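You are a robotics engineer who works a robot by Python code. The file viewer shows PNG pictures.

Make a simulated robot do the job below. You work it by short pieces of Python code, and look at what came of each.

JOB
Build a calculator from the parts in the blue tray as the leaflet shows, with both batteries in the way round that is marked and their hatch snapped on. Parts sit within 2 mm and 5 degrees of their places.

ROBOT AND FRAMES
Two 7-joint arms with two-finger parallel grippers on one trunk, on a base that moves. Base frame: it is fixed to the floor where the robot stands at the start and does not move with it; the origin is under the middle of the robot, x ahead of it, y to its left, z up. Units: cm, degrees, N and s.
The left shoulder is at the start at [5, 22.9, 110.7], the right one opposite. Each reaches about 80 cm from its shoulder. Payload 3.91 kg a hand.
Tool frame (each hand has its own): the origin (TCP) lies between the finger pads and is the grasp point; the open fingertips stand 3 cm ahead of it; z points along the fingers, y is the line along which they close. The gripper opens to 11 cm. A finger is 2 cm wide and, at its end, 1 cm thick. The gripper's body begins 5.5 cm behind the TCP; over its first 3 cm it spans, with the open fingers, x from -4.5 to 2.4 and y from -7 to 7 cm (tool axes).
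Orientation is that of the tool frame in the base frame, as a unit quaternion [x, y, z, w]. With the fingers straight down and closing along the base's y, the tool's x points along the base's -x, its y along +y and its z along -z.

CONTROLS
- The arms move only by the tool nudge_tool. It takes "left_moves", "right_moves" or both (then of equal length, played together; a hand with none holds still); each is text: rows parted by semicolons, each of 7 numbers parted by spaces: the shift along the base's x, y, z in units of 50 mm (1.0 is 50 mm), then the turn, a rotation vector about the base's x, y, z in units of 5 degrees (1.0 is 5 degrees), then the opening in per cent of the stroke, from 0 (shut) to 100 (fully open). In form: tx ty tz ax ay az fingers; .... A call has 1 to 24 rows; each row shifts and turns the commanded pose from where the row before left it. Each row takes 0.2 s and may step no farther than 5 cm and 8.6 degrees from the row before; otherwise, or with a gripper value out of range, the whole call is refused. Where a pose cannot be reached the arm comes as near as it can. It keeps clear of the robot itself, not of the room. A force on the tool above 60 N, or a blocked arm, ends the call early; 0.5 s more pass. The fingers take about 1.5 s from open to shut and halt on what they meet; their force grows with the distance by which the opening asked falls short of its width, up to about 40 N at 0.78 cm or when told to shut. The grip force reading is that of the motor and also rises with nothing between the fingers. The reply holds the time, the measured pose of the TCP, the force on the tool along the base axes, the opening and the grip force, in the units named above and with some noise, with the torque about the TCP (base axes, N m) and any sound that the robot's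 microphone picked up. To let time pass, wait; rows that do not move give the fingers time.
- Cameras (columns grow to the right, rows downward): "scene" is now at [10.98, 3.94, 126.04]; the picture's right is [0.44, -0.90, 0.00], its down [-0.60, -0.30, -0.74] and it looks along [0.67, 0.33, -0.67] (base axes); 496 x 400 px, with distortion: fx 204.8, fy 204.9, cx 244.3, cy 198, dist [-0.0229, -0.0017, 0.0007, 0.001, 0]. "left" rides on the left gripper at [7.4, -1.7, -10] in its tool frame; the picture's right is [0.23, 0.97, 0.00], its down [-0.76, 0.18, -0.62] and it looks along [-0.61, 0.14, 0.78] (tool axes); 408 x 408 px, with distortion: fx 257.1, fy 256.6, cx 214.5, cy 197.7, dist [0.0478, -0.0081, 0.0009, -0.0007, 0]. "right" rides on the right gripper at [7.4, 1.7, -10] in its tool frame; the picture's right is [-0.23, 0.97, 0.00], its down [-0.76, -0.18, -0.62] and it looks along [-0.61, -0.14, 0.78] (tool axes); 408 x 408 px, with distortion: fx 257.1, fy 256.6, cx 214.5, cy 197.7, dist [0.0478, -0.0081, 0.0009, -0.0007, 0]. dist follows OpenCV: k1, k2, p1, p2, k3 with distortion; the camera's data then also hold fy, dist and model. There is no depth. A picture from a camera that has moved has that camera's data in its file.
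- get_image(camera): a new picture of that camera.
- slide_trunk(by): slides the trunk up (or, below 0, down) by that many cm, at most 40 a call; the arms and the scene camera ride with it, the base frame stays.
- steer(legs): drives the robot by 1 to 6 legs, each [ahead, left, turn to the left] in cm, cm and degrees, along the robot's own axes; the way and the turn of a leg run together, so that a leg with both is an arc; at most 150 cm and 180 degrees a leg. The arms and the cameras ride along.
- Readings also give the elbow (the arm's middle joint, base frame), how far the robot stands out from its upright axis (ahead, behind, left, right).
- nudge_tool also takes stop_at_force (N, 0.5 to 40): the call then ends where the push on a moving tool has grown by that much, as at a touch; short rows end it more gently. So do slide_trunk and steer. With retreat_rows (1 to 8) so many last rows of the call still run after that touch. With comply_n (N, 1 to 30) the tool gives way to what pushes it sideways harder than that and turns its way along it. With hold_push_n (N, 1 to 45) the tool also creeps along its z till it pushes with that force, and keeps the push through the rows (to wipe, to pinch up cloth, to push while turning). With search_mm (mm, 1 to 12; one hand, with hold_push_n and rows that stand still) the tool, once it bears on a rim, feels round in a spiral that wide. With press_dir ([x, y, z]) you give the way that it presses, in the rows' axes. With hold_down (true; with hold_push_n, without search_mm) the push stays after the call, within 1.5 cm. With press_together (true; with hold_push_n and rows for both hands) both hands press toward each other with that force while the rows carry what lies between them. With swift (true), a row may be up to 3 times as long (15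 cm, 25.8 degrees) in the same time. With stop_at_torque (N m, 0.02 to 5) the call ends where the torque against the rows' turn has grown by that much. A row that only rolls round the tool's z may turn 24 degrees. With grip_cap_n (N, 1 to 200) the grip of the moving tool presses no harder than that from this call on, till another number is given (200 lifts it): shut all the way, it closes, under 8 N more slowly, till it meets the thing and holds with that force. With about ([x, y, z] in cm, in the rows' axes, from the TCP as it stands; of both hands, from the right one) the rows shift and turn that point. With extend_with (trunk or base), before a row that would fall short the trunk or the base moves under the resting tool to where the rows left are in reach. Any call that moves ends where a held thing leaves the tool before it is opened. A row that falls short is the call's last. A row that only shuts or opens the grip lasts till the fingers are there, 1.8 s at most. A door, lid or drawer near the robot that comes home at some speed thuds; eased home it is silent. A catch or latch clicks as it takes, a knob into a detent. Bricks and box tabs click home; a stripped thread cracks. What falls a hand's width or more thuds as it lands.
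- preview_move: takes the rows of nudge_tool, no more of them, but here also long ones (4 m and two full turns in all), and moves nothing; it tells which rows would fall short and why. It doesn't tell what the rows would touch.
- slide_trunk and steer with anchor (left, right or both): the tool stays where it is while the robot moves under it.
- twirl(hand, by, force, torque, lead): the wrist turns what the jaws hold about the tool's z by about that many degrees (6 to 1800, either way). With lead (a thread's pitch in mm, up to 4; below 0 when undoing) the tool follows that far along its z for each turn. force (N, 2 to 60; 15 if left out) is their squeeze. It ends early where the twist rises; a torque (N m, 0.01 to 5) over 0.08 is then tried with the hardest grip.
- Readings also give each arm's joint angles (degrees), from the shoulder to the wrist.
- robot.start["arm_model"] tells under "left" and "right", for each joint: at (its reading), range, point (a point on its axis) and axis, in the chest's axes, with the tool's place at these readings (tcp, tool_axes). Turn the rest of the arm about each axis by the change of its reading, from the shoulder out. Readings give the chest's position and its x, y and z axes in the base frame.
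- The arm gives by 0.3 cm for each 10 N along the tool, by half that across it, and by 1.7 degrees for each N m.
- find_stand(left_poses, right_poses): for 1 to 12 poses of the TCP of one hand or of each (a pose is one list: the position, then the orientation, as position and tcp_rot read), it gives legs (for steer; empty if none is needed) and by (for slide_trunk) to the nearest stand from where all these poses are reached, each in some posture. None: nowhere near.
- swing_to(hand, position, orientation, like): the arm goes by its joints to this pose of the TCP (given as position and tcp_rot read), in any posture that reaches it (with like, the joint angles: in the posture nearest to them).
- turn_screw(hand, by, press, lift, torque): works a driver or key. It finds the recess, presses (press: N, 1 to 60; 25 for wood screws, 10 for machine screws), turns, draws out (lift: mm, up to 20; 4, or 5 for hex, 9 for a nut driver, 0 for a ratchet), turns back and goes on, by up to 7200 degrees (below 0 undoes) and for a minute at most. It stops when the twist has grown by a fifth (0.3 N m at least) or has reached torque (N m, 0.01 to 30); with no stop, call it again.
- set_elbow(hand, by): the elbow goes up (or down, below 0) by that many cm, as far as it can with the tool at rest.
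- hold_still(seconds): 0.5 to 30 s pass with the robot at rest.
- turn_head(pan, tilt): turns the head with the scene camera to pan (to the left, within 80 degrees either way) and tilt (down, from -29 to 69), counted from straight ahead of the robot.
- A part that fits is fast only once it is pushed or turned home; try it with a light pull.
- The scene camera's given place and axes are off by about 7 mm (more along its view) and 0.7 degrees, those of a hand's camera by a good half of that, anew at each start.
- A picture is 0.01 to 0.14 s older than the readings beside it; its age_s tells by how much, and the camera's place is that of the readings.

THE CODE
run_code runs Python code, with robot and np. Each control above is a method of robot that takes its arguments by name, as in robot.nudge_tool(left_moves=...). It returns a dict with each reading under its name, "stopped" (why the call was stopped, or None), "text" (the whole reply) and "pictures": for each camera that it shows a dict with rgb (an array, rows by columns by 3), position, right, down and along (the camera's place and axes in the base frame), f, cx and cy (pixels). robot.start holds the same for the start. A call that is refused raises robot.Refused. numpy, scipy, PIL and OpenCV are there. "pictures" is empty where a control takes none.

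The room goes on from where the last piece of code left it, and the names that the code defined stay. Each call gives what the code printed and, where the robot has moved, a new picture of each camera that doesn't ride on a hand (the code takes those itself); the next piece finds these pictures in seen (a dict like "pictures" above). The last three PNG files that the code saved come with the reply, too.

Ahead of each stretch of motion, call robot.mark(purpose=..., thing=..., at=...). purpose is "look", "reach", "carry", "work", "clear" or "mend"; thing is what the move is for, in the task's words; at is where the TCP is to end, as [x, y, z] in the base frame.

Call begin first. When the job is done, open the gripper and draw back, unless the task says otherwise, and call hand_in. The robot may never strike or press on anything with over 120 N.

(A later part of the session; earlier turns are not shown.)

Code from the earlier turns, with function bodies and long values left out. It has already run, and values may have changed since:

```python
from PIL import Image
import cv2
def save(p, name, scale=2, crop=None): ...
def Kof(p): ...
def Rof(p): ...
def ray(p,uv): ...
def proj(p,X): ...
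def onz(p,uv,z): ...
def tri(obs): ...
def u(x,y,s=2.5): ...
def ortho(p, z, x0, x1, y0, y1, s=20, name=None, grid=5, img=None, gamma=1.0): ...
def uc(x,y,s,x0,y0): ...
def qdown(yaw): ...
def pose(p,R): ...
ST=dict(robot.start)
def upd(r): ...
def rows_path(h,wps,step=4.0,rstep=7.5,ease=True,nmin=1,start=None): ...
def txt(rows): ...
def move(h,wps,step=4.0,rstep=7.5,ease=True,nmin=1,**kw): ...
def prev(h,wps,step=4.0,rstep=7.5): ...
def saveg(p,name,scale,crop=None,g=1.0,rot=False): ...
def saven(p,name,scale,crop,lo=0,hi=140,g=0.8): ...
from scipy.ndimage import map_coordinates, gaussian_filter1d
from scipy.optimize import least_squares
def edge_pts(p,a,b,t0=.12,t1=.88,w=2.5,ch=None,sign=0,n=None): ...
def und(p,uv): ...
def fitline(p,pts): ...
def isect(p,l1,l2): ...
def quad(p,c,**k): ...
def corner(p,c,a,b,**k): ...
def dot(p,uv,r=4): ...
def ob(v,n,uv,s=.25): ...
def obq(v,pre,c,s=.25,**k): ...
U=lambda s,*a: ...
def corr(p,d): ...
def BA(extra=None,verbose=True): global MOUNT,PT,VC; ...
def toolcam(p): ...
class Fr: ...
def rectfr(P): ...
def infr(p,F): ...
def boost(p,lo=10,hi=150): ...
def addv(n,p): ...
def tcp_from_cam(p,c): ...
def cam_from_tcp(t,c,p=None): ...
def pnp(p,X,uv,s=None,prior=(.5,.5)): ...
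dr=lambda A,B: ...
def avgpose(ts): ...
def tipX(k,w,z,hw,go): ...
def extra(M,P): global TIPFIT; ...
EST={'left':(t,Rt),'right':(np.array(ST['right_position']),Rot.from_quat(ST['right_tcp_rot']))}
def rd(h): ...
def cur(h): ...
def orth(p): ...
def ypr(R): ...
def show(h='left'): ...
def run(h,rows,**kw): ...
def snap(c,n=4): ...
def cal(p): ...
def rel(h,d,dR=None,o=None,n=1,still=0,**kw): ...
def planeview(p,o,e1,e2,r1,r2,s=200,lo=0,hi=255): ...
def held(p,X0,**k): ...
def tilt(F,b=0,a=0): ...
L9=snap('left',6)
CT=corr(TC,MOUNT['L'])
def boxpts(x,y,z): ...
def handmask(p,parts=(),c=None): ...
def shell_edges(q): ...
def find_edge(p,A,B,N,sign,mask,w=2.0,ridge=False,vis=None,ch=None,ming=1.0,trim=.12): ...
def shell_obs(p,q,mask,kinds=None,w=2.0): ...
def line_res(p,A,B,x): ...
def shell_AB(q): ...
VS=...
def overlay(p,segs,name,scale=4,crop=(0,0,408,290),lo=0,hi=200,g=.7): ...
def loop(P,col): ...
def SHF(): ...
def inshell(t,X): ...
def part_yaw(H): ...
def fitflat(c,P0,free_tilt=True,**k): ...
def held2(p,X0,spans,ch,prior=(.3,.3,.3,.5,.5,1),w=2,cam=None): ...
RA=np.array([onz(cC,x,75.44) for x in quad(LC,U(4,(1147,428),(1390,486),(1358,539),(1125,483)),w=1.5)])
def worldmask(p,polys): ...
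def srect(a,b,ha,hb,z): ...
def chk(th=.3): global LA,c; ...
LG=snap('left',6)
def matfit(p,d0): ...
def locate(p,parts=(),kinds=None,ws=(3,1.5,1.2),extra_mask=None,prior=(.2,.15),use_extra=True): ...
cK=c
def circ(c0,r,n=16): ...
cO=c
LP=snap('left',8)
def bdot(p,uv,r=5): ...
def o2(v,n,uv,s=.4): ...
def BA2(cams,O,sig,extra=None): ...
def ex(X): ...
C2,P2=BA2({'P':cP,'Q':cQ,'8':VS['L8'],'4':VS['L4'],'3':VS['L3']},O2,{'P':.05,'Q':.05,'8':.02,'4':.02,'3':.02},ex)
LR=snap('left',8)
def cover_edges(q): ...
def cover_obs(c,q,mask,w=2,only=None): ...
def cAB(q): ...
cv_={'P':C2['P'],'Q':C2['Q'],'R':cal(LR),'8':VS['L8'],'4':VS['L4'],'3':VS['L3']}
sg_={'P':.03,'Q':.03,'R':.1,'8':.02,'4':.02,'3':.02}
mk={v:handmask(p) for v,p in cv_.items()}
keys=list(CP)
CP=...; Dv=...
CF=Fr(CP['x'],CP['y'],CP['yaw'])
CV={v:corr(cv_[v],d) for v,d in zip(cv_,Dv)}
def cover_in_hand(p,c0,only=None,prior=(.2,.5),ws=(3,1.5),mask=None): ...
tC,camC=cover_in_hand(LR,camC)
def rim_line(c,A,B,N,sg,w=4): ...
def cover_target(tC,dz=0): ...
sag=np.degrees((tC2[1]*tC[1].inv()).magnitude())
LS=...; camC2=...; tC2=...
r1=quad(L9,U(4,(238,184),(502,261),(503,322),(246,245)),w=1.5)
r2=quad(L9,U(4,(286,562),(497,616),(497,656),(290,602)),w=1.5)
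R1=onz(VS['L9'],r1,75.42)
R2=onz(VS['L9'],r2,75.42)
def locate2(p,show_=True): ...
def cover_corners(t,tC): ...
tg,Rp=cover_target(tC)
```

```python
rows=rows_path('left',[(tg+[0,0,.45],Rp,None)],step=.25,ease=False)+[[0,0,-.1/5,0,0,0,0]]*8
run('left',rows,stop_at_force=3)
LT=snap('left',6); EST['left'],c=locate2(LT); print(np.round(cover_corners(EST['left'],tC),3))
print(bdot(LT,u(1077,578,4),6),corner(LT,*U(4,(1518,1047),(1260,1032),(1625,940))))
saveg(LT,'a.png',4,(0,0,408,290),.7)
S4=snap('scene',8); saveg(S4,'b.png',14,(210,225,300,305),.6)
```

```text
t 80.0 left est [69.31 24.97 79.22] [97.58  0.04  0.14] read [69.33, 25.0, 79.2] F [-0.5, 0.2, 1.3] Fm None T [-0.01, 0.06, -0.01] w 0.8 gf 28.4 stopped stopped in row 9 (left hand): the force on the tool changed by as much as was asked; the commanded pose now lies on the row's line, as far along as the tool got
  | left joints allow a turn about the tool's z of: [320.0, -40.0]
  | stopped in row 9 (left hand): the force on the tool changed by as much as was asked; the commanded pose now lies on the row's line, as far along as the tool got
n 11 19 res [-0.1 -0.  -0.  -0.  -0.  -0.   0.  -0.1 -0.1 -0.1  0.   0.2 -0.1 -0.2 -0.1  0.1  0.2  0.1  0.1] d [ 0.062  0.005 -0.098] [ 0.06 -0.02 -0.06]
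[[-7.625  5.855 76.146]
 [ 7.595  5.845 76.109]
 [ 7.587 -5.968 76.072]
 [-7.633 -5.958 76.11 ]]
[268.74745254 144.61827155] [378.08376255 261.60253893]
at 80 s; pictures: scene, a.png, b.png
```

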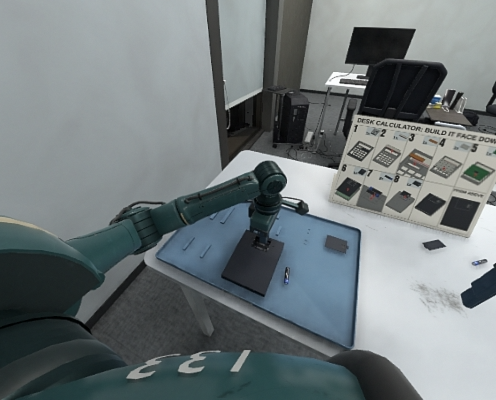

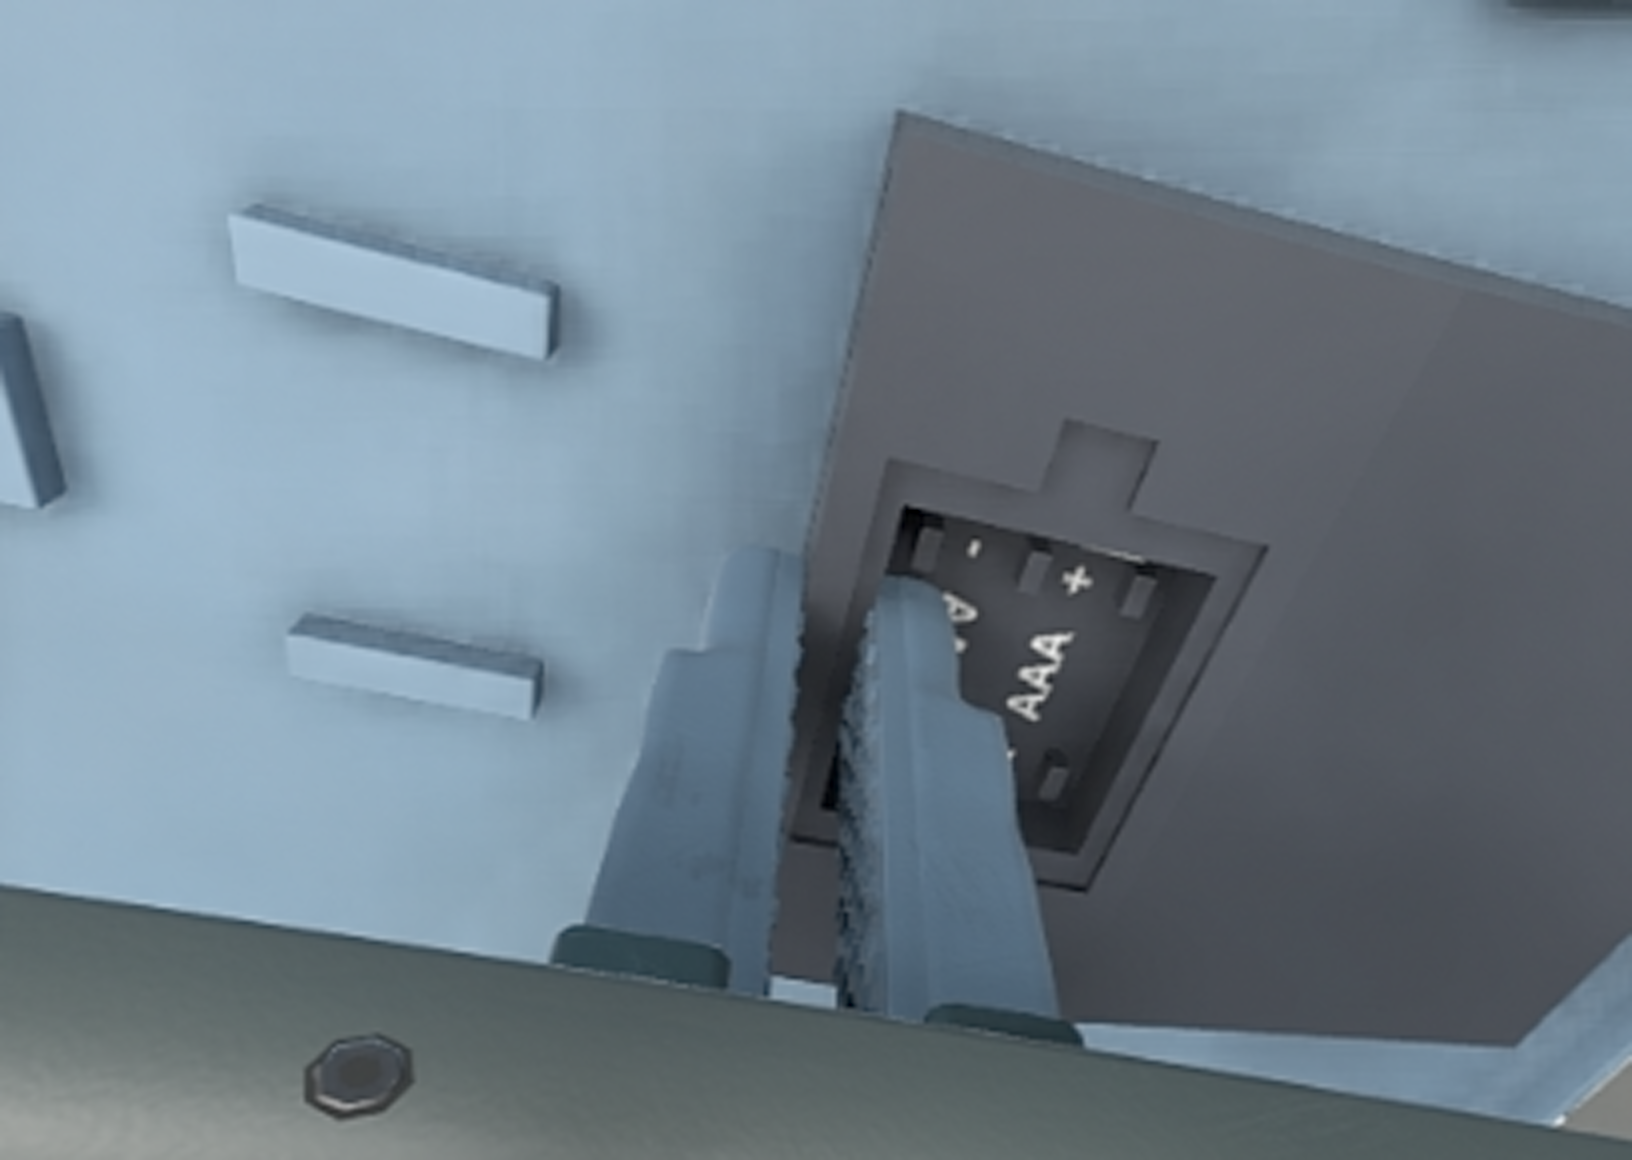

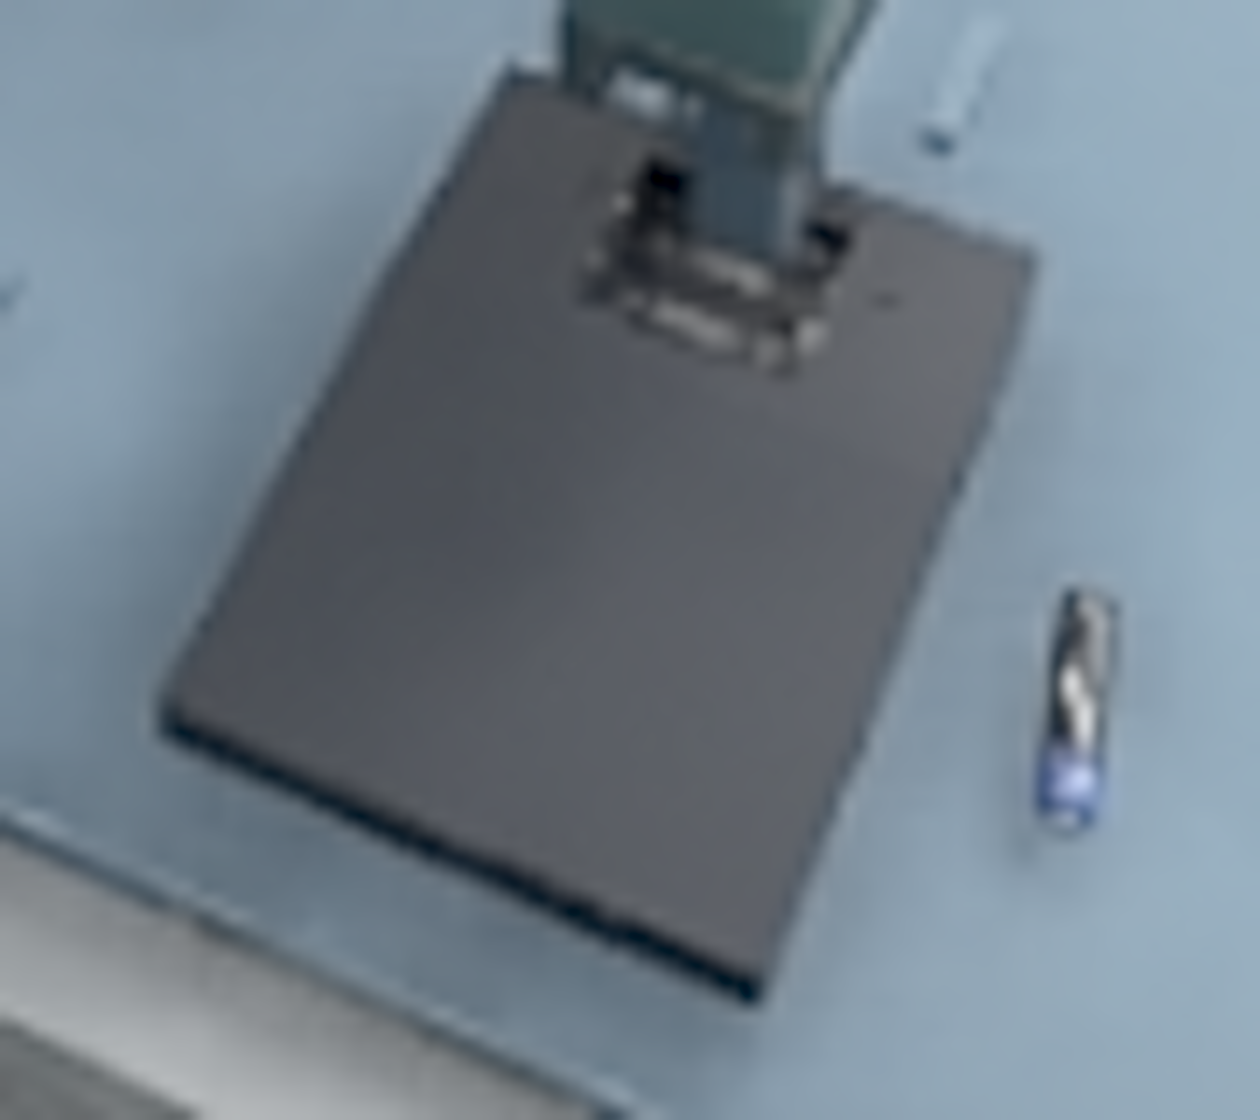

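```python
robot.mark(purpose='work',thing='back cover',at=list(tg))
rows=[list(SHF().R.apply([0,.02,-.1])/5)+[0,0,0,0]]*2+[[0,0,-.12/5,0,0,0,0]]*8
run('left',rows,stop_at_force=20)
print(ST['text'])
LT=snap('left',6); EST['left'],c=locate2(LT); print(np.round(cover_corners(EST['left'],tC),3))
print(bdot(LT,u(1077,578,4),6),corner(LT,*U(4,(1518,1047),(1260,1032),(1625,940))))
saveg(LT,'a.png',4,(0,0,408,290),.7)
```

```text
t 82.7 left est [69.39 25.05 79.1 ] [97.66  0.42  0.15] read [69.36, 25.01, 79.11] F [0.3, -0.8, 2.0] Fm None T [0.08, 0.05, 0.01] w 0.8 gf 28.3 stopped stopped in row 10 (left hand): the force on the tool changed by as much as was asked; the commanded pose now lies on the row's line, as far along as the tool got
  | left joints allow a turn about the tool's z of: [320.0, -40.0]
  | heard: snap
  | stopped in row 10 (left hand): the force on the tool changed by as much as was asked; the commanded pose now lies on the row's line, as far along as the tool got
clock: 82.7
left_position: [69.36, 25.01, 79.11]
left_tcp_rot: [0.753, -0.658, 0.002, 0.004]
left_force: [0.3, -0.8, 2.0]
left_torque: [0.08, 0.05, 0.01]
left_grip_width: 0.8
left_gripper_force: 28.3
left_joint angles: [45.6, 27.9, -51.0, 94.5, 52.2, -103.8, 138.9]
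left_elbow: [46.64, 43.23, 92.01]
right_position: [63.65, -17.07, 97.11]
right_tcp_rot: [-0.061, 0.998, -0.001, 0.0]
right_force: [-0.2, 0.0, 0.8]
right_torque: [0.0, -0.02, -0.02]
right_grip_width: 11.02
right_gripper_force: 0.0
right_joint angles: [86.6, 65.9, -74.9, 125.2, -84.1, 100.6, -120.3]
right_elbow: [50.42, -43.31, 110.16]
left joints allow a turn about the tool's z of: [320.0, -40.0]
trunk travel left (down, up): [-32.7, 17.6]
robot x, y, heading: [24.28, 4.59, 7.0]
stands out: [52.4, 29.5, 43.4, 56.9]
chest position: [24.81, 4.48, 110.67]
chest axes: [[0.9928, 0.12, 0.0003], [-0.12, 0.9928, 0.0001], [-0.0003, -0.0002, 1.0]]
head pan, tilt: [26.1, 42.2]
heard: snap
stopped in row 10 (left hand): the force on the tool changed by as much as was asked; the commanded pose now lies on the row's line, as far along as the tool got
n 11 19 res [-0.3 -0.1 -0.1 -0.   0.1  0.1  0.1 -0.   0.1  0.1  0.2 -0.3 -0.1 -0.1 -0.  -0.1  0.  -0.1  0. ] d [-0.013 -0.02  -0.035] [-0.03  0.09 -0.16]
[[-7.611  5.893 76.077]
 [ 7.609  5.878 76.004]
 [ 7.597 -5.934 76.062]
 [-7.623 -5.919 76.135]]
[268.6940331  144.67436974] [378.36991754 261.95746136]
at 83 s; pictures: scene, a.png
```

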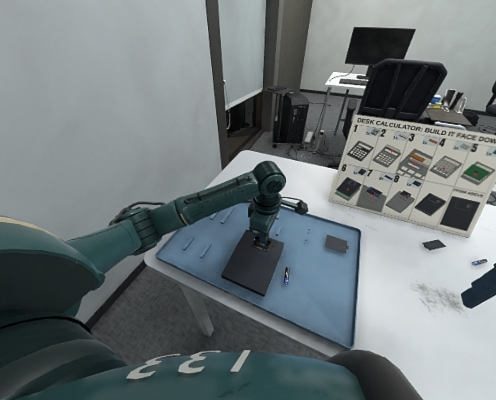

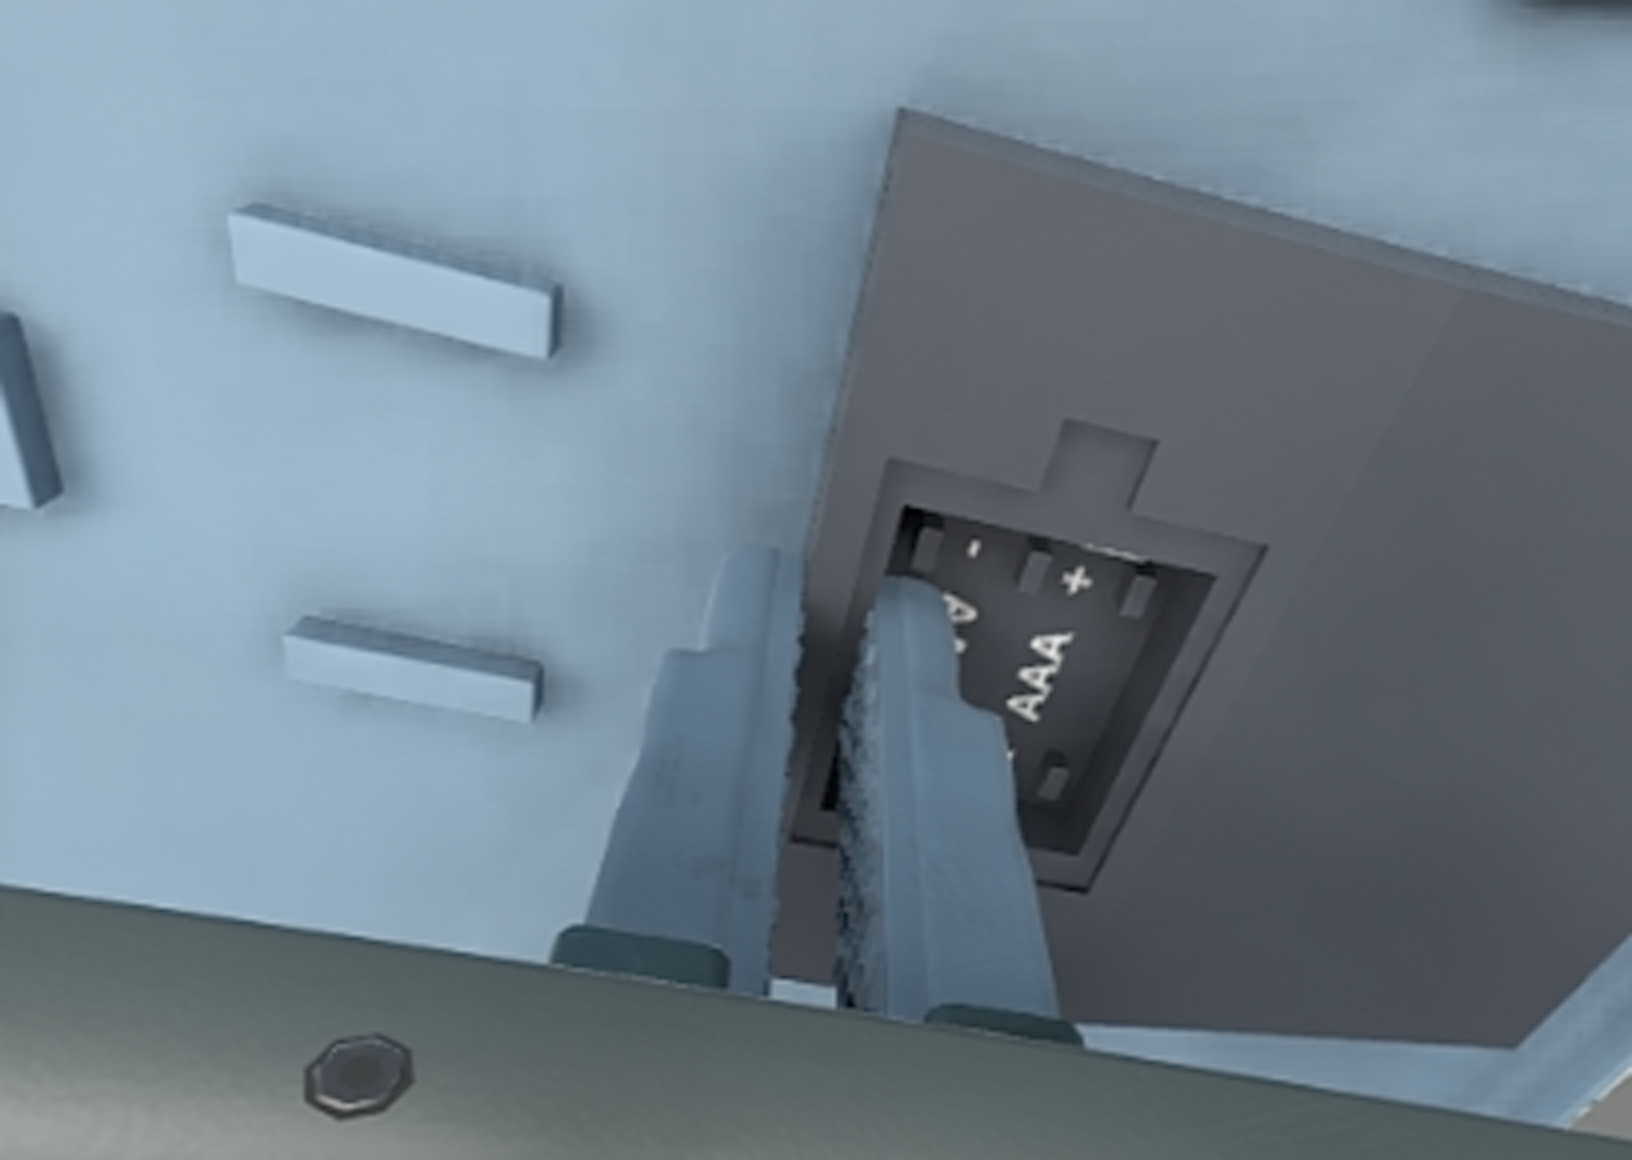

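```python
def band(p):
    out=[]
    for a,b in(((915,113),(1100,162)),((1200,190),(1380,238)),((1450,256),(1620,302))):
        e=edge_pts(p,u(*a,4),u(*b,4),0,1,4,[0,0,1]); out.append(round(float((e[:,1]-.268*e[:,0]).mean()),2))
    return out
S4=snap('scene',8); print('down',band(LT),'hover 0.95',band(LS))
rel('left',[0,0,.55],n=3,still=3)
LU=snap('left',6); print('lifted',band(LU)); S5=snap('scene',8)
print(bdot(LU,u(1077,578,4),6),corner(LU,*U(4,(1518,1047),(1260,1032),(1625,940))))
saveg(LU,'a.png',4,(0,0,408,290),.7)
q=dict(S5); q['rgb']=np.concatenate([S4['rgb'][225:305,210:300],S5['rgb'][225:305,210:300]],1); saveg(q,'b.png',9,None,.6)
```

```text
down [-33.64, -32.85, -32.97] hover 0.95 [-36.94, -36.1, -36.12]
t 84.0 left est [69.4  25.04 79.52] [97.54  0.5   0.07] read [69.42, 25.1, 79.29] F [0.2, 0.5, -2.0] Fm [-0.33, -0.1, -1.84] T [0.0, -0.09, -0.01] w 0.8 gf 28.2 stopped None
  | left joints allow a turn about the tool's z of: [320.0, -40.0]
lifted [-33.66, -32.89, -33.01]
[268.49163495 144.41012709] [376.9567663  260.86858298]
at 84 s; pictures: scene, a.png, b.png
```

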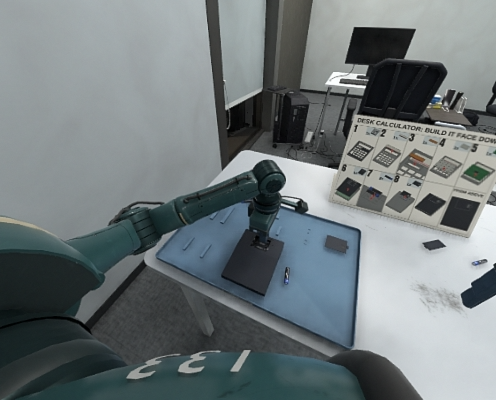

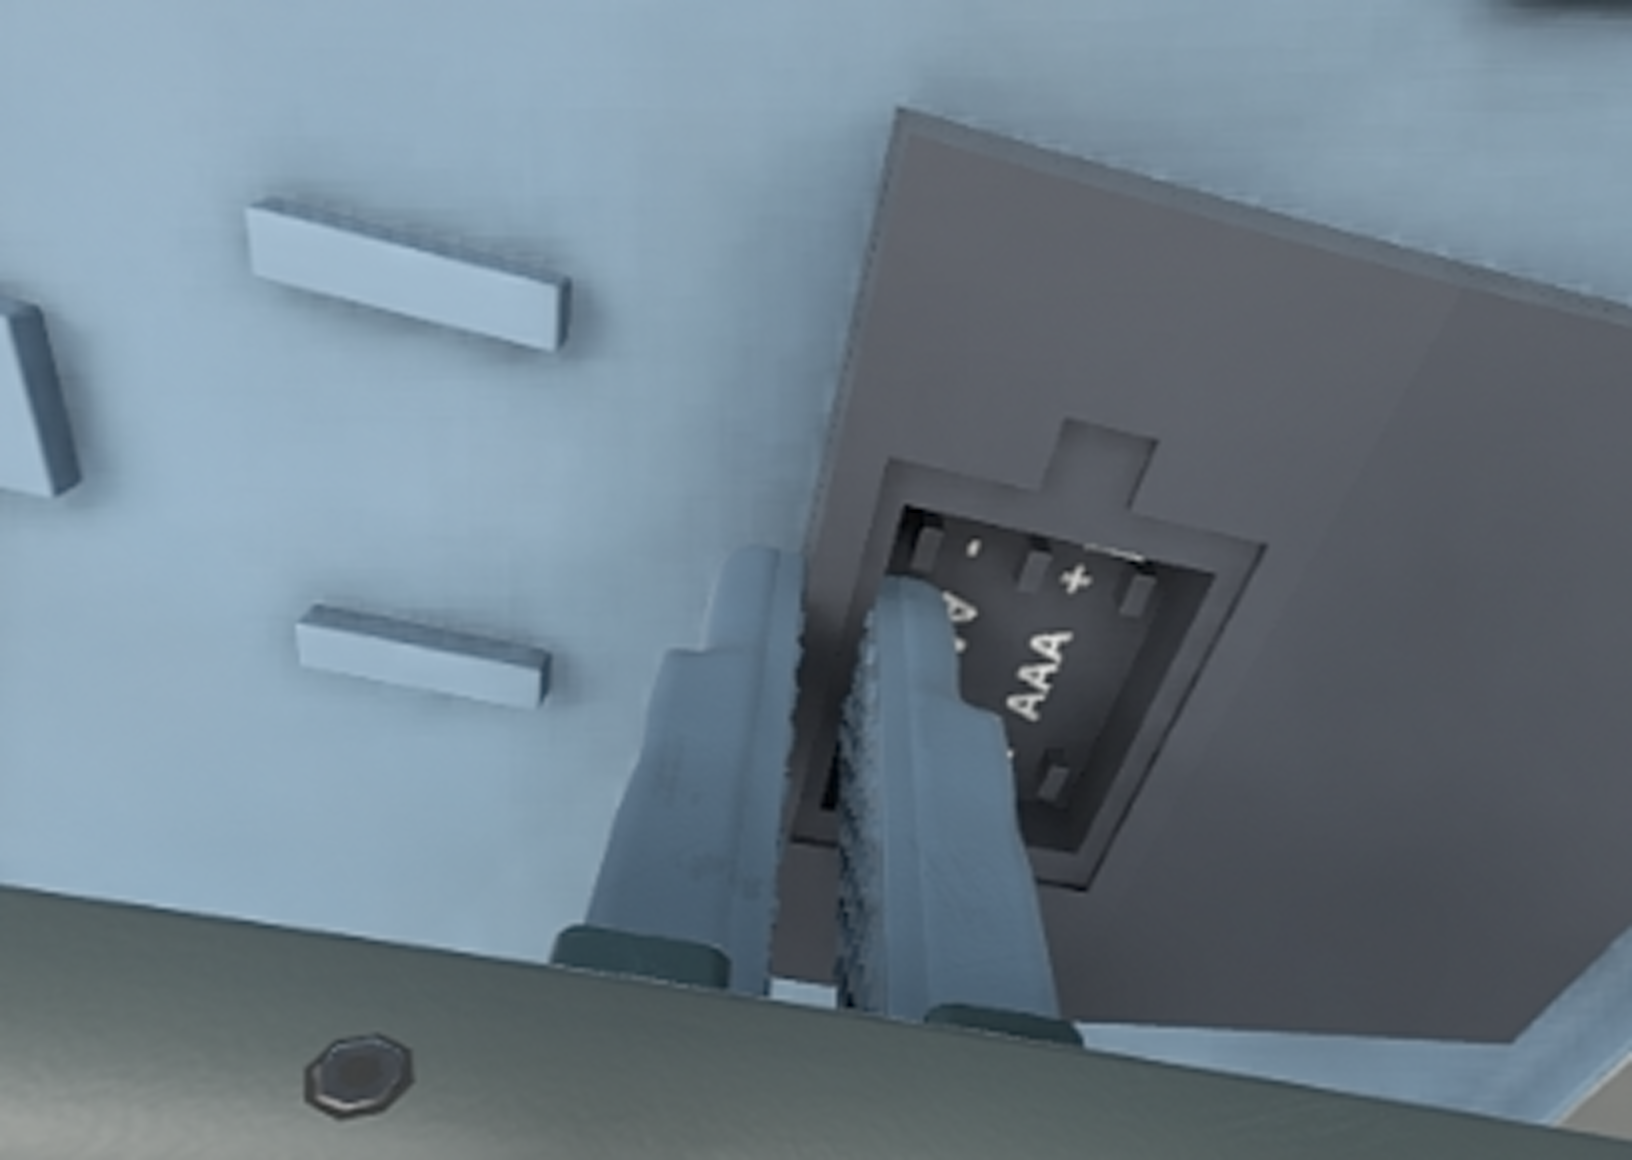

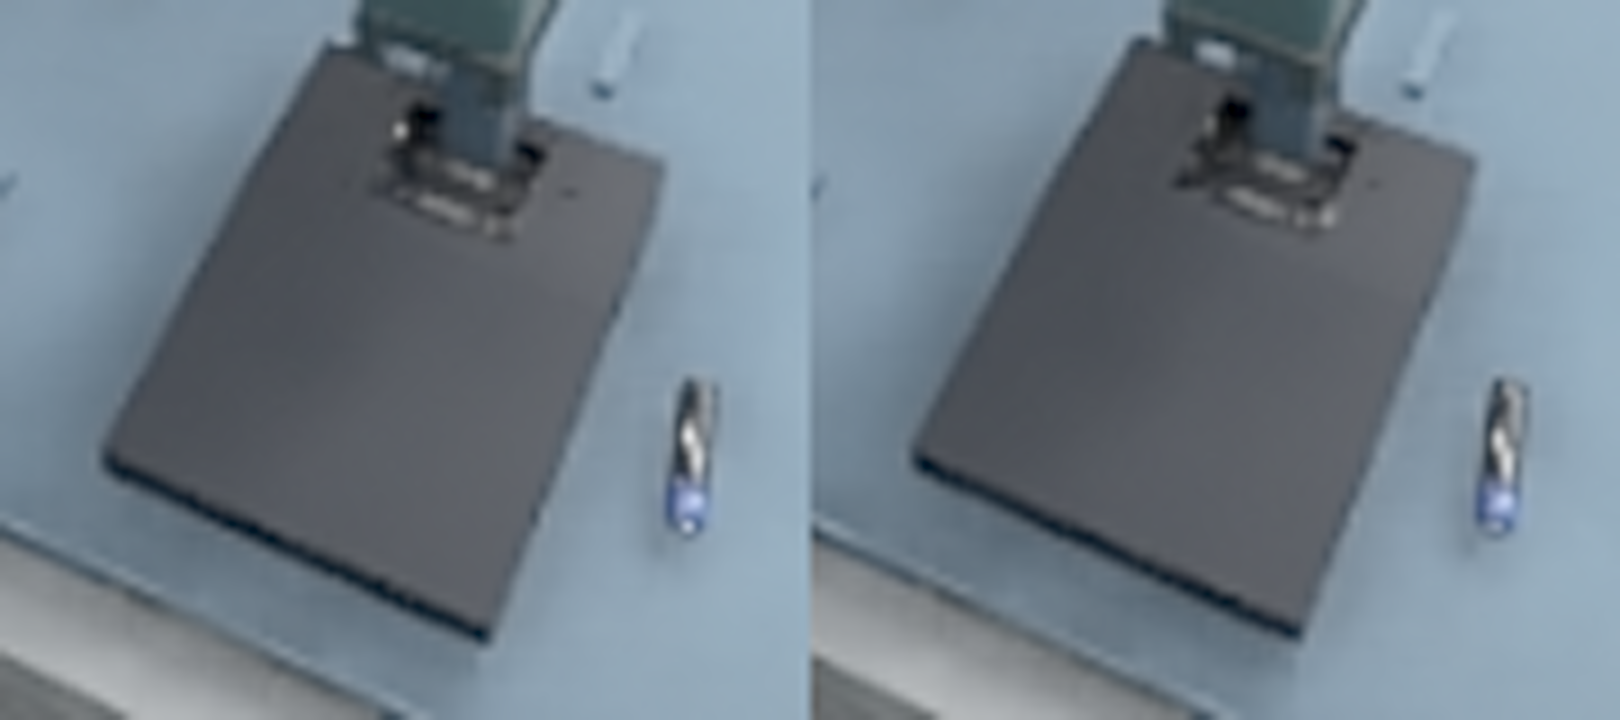

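```python
rel('left',[0,0,-.48],n=3,still=1)
robot.mark(purpose='clear',thing='back cover',at=list(cur('left')[0]+[0,0,3]))
rel('left',[0,0,0],o=19)
LV=snap('left',6)
saven(LP,'a.png',14,(190,8,290,65),20,230); saven(LP,'b.png',14,(175,85,265,145),20,230)
# batteries
zb=75.35
for nm,cc,a,b in(('B2 L3',VS['L3'],u(1456,527,4),u(1394,684,4)),('B2 L2',VC['L2'],u(410,505,3),u(328,528,3)),('B1 S',cal(S4),uc(1066,828,14,210,225),uc(1088,592,14,210,225))):
    P=onz(cc,[a,b],zb); d=P[0]-P[1]; print(nm,np.round(P,2).tolist(),np.round(P.mean(0),2),np.linalg.norm(d),np.degrees(np.arctan2(d[1],d[0])))
print('B1 minus end',tri([(VS['L5'],u(158,876,4)),(VS['L4'],uc(370,1075,12,50,100))]),onz(VS['L5'],u(158,876,4),zb),'plus',onz(CV['P'],u(1171,790,4),zb))
print('B2 plus',onz(cal(LG),u(293,220,4),zb),onz(cal(LG),u(168,0,4),zb))
ortho(VS['L3'],75.35,76,88,32,46,70,'c.png',grid=1);
```

```text
t 84.9 left est [69.4  25.07 79.01] [97.56  0.49  0.15] read [69.43, 25.12, 79.0] F [-0.8, 1.3, 1.6] Fm None T [0.06, 0.17, 0.01] w 0.8 gf 28.4 stopped None
  | left joints allow a turn about the tool's z of: [320.0, -40.0]
t 85.5 left est [69.38 25.1  79.  ] [97.57  0.49  0.21] read [69.35, 25.12, 78.91] F [0.3, 0.2, -0.2] Fm [-0.28, 0.02, 0.61] T [-0.02, -0.02, 0.01] w 2.12 gf 0.1 stopped None
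  | left joints allow a turn about the tool's z of: [320.0, -40.0]
B2 L3 [[80.1, 40.27, 75.35], [83.13, 36.8, 75.35]] [81.61 38.54 75.35] 4.609344618446899 131.1685034523388
B2 L2 [[80.18, 40.34, 75.35], [82.99, 36.71, 75.35]] [81.58 38.52 75.35] 4.588917895062323 127.80153127962501
B1 S [[61.11, 14.15, 75.35], [65.57, 15.7, 75.35]] [63.34 14.93 75.35] 4.728747492993838 -160.8361308845239
B1 minus end (array([65.33144938, 15.68538166, 75.43429573]), [array([-0.3, -0.3]), array([0.2, 0.2])]) [65.30716584 15.5629502  75.35      ] plus [61.01957152 14.13921148 75.35      ]
B2 plus [80.08222801 40.24081332 75.35      ] [81.37708006 38.53469811 75.35      ]
at 86 s; pictures: scene, a.png, b.png, c.png
```

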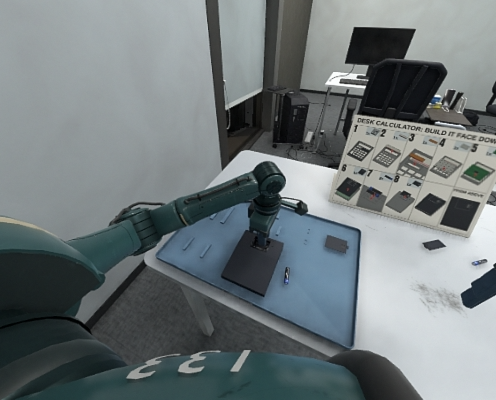

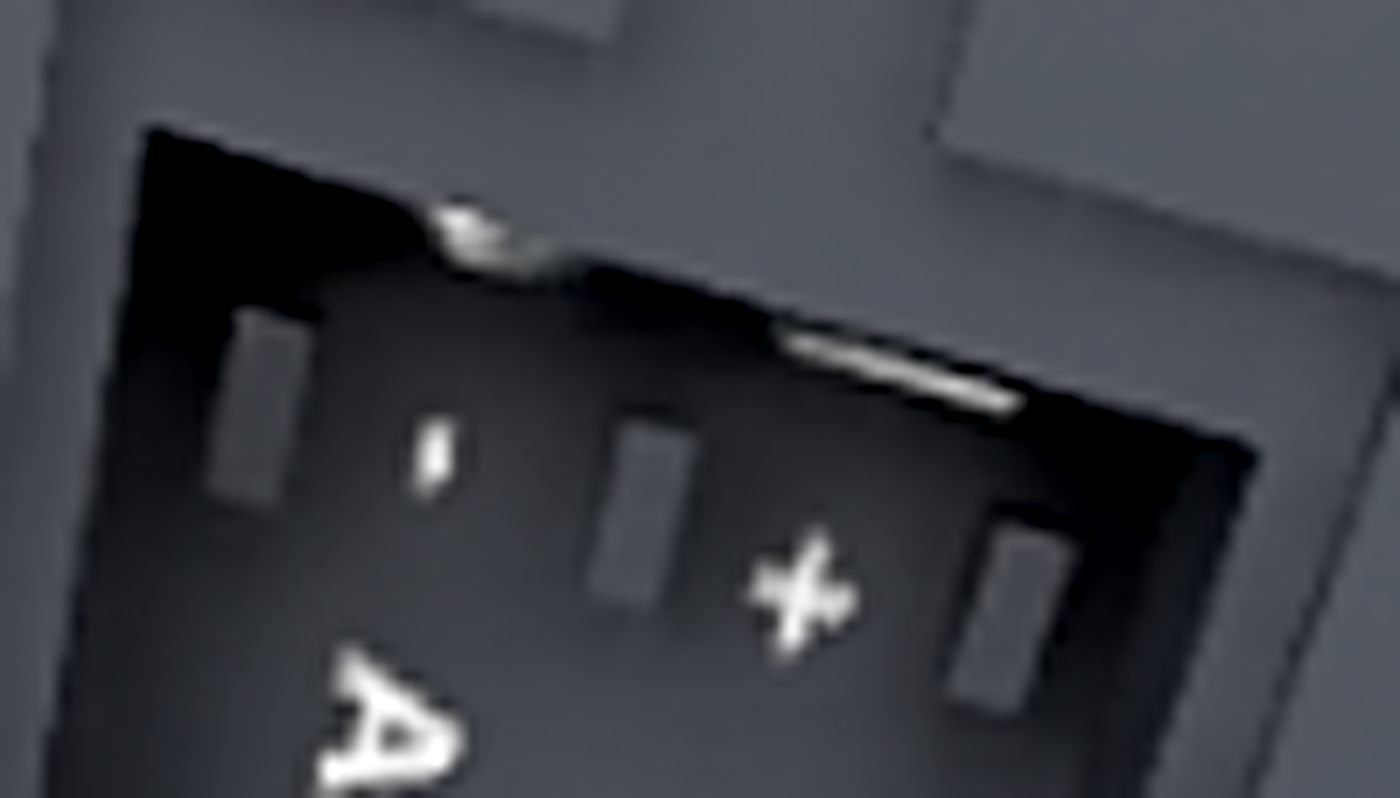

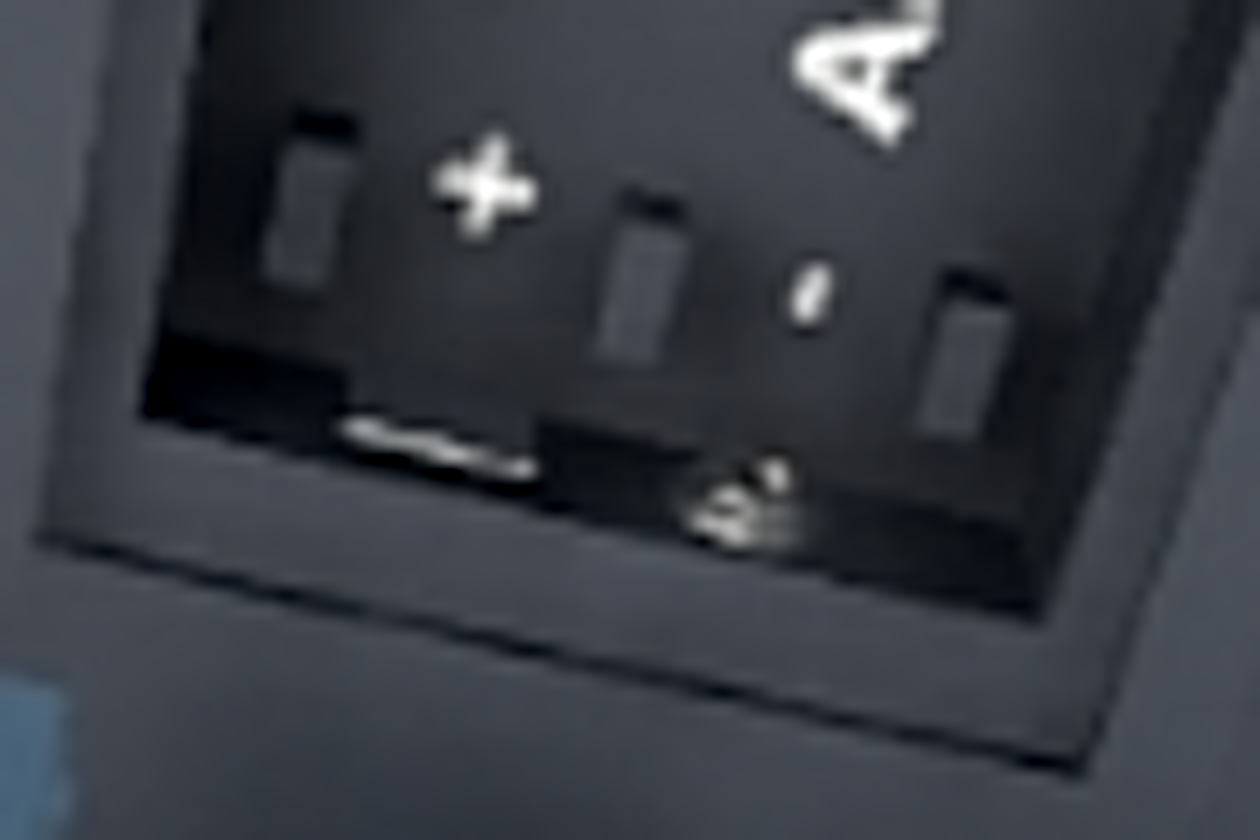

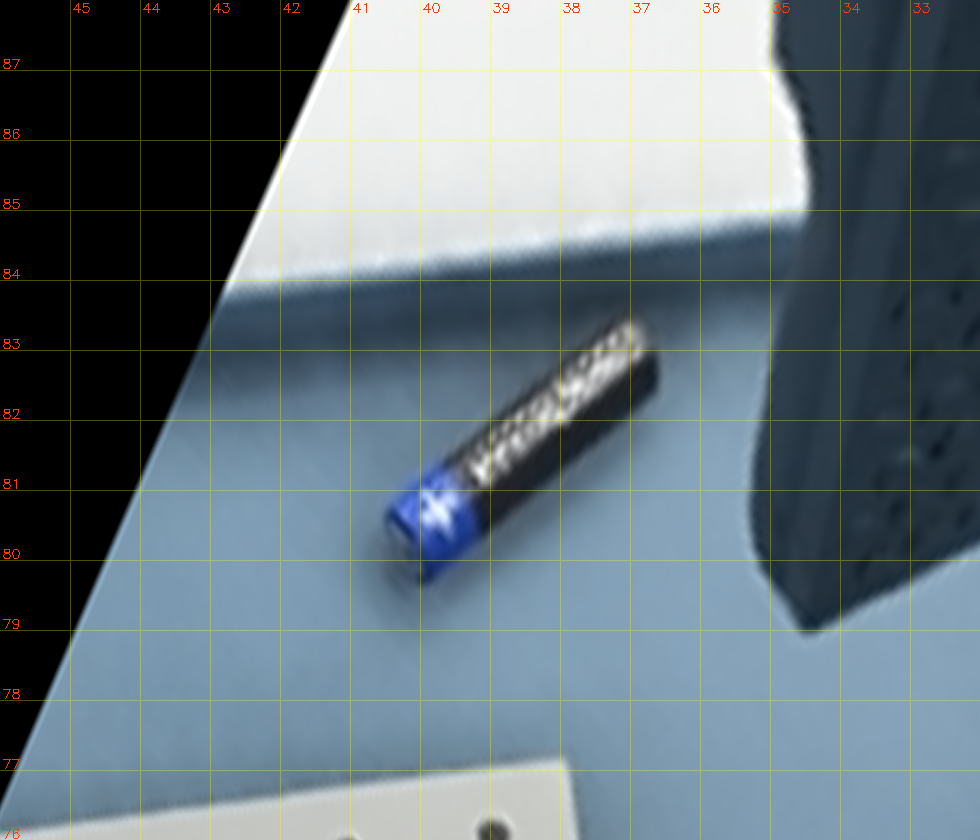

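```python
B1=Fr(63.17,14.87,19.0)
p0=cur('left')[0]
robot.mark(purpose='reach',thing='battery',at=list(B1.w([0,0,77.83])))
move('left',[(p0+[0,0,2.4],None,None),(B1.w([.6,.6,81.8]),qdown(19),20),(B1.w([0,0,80.8]),None,20),(B1.w([0,0,79.6]),None,20)],step=2.2,rstep=8.3,grip_cap_n=15)
LW=snap('left',6); saveg(LW,'a.png',4,(0,0,408,290),.7)
```

```text
t 88.5 left est [63.16 14.86 79.57] [19.04 -0.13 -0.03] read [63.15, 14.9, 79.5] F [-0.1, 0.0, -0.2] Fm None T [0.01, -0.04, 0.01] w 2.12 gf 0.0 stopped None
  | left joints allow a turn about the tool's z of: [260.0, -100.0]
at 89 s; pictures: scene, a.png
```

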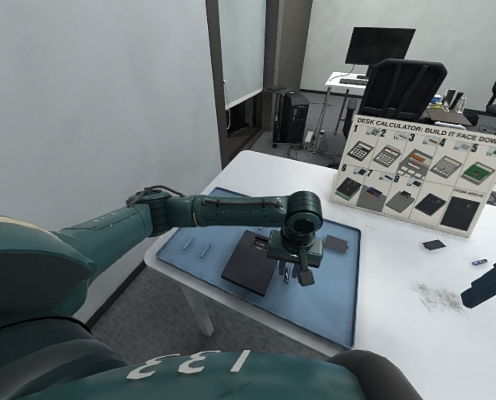

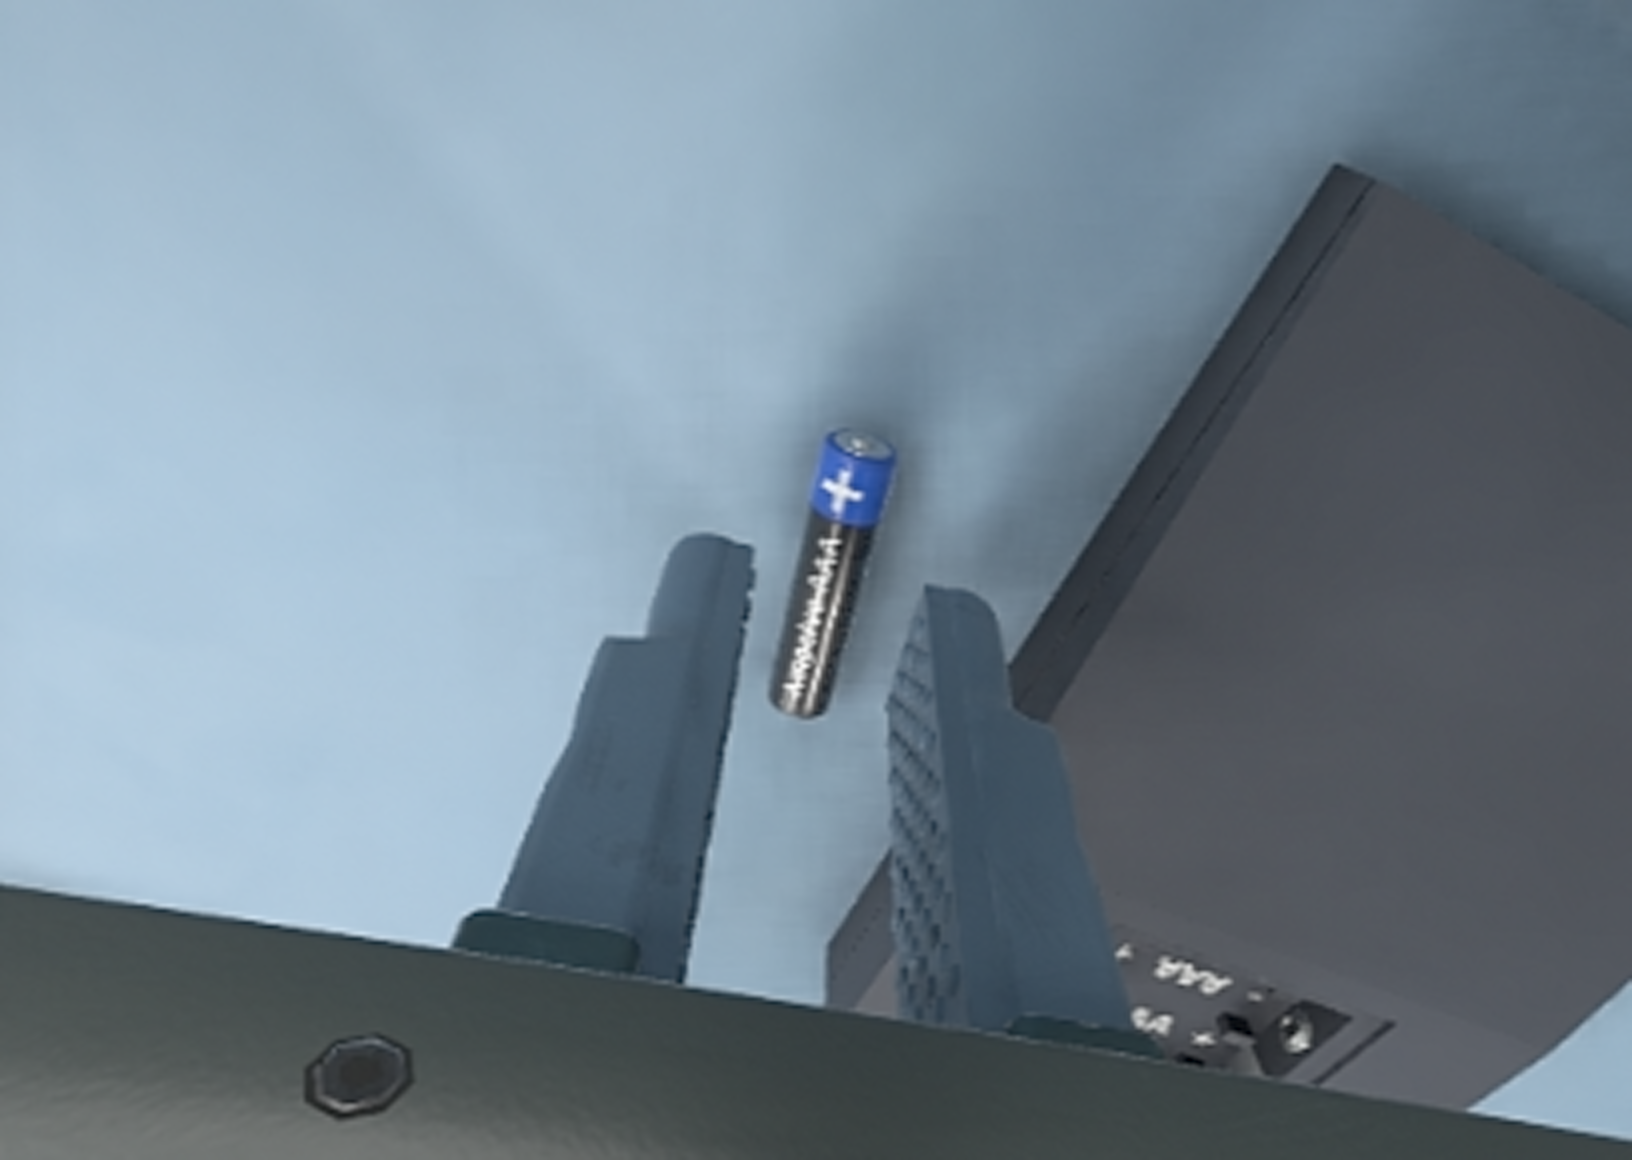

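```python
cW=cal(LW); F=SHF()
im,a_,b_=planeview(cW,F.w([0,-5.91,0]),F.R.apply([1,0,0]),[0,0,1],(-8.5,8.5),(74.3,78),100,20,130)
im=np.ascontiguousarray(im)
for z in(74.8,76,77.47): cv2.line(im,(0,int((78-z)*100)),(60,int((78-z)*100)),(255,0,0),1); cv2.line(im,(1640,int((78-z)*100)),(1700,int((78-z)*100)),(255,0,0),1)
Image.fromarray(im).save('a.png')
g=im.astype(float).mean(2)
for a0 in(-7,-6,-5,-4,-3,-2,-1,0,6.3):
    pr=g[:,int((a0+8.5)*100):int((a0+9.3)*100)].mean(1); d1=gaussian_filter1d(pr,4,order=1); d2=gaussian_filter1d(pr,5,order=2)
    k0=np.argmax(d1*(b_<75.3)); sel=(b_>75.75)&(b_<76.25); k1=np.argmax(d2*sel); print(a0,'bottom',round(b_[k0],2),'seam',round(b_[k1],2),'depth',round((pr[k1-20]+pr[k1+20])/2-pr[k1],1),'area',round(((pr[k1-20]+pr[k1+20])/2-pr[k1-20:k1+20]).sum()/100/((pr[k1-20]+pr[k1+20])/2+46),3))
saven(LW,'b.png',10,(255,30,365,160),20,130)
```

```text
-7 bottom 74.98 seam 76.21 depth 30.6 area 0.055
-6 bottom 74.98 seam 76.2 depth 21.4 area 0.04
-5 bottom 74.97 seam 76.19 depth 21.0 area 0.045
-4 bottom 74.96 seam 76.17 depth 16.6 area 0.039
-3 bottom 74.96 seam 76.16 depth 6.5 area 0.018
-2 bottom 74.95 seam 76.18 depth 8.9 area 0.026
-1 bottom 74.94 seam 76.17 depth 4.3 area 0.011
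0 bottom 74.9 seam 76.08 depth 6.3 area 0.013
6.3 bottom 74.89 seam 76.1 depth 3.6 area 0.006
at 89 s; pictures: a.png, b.png
```

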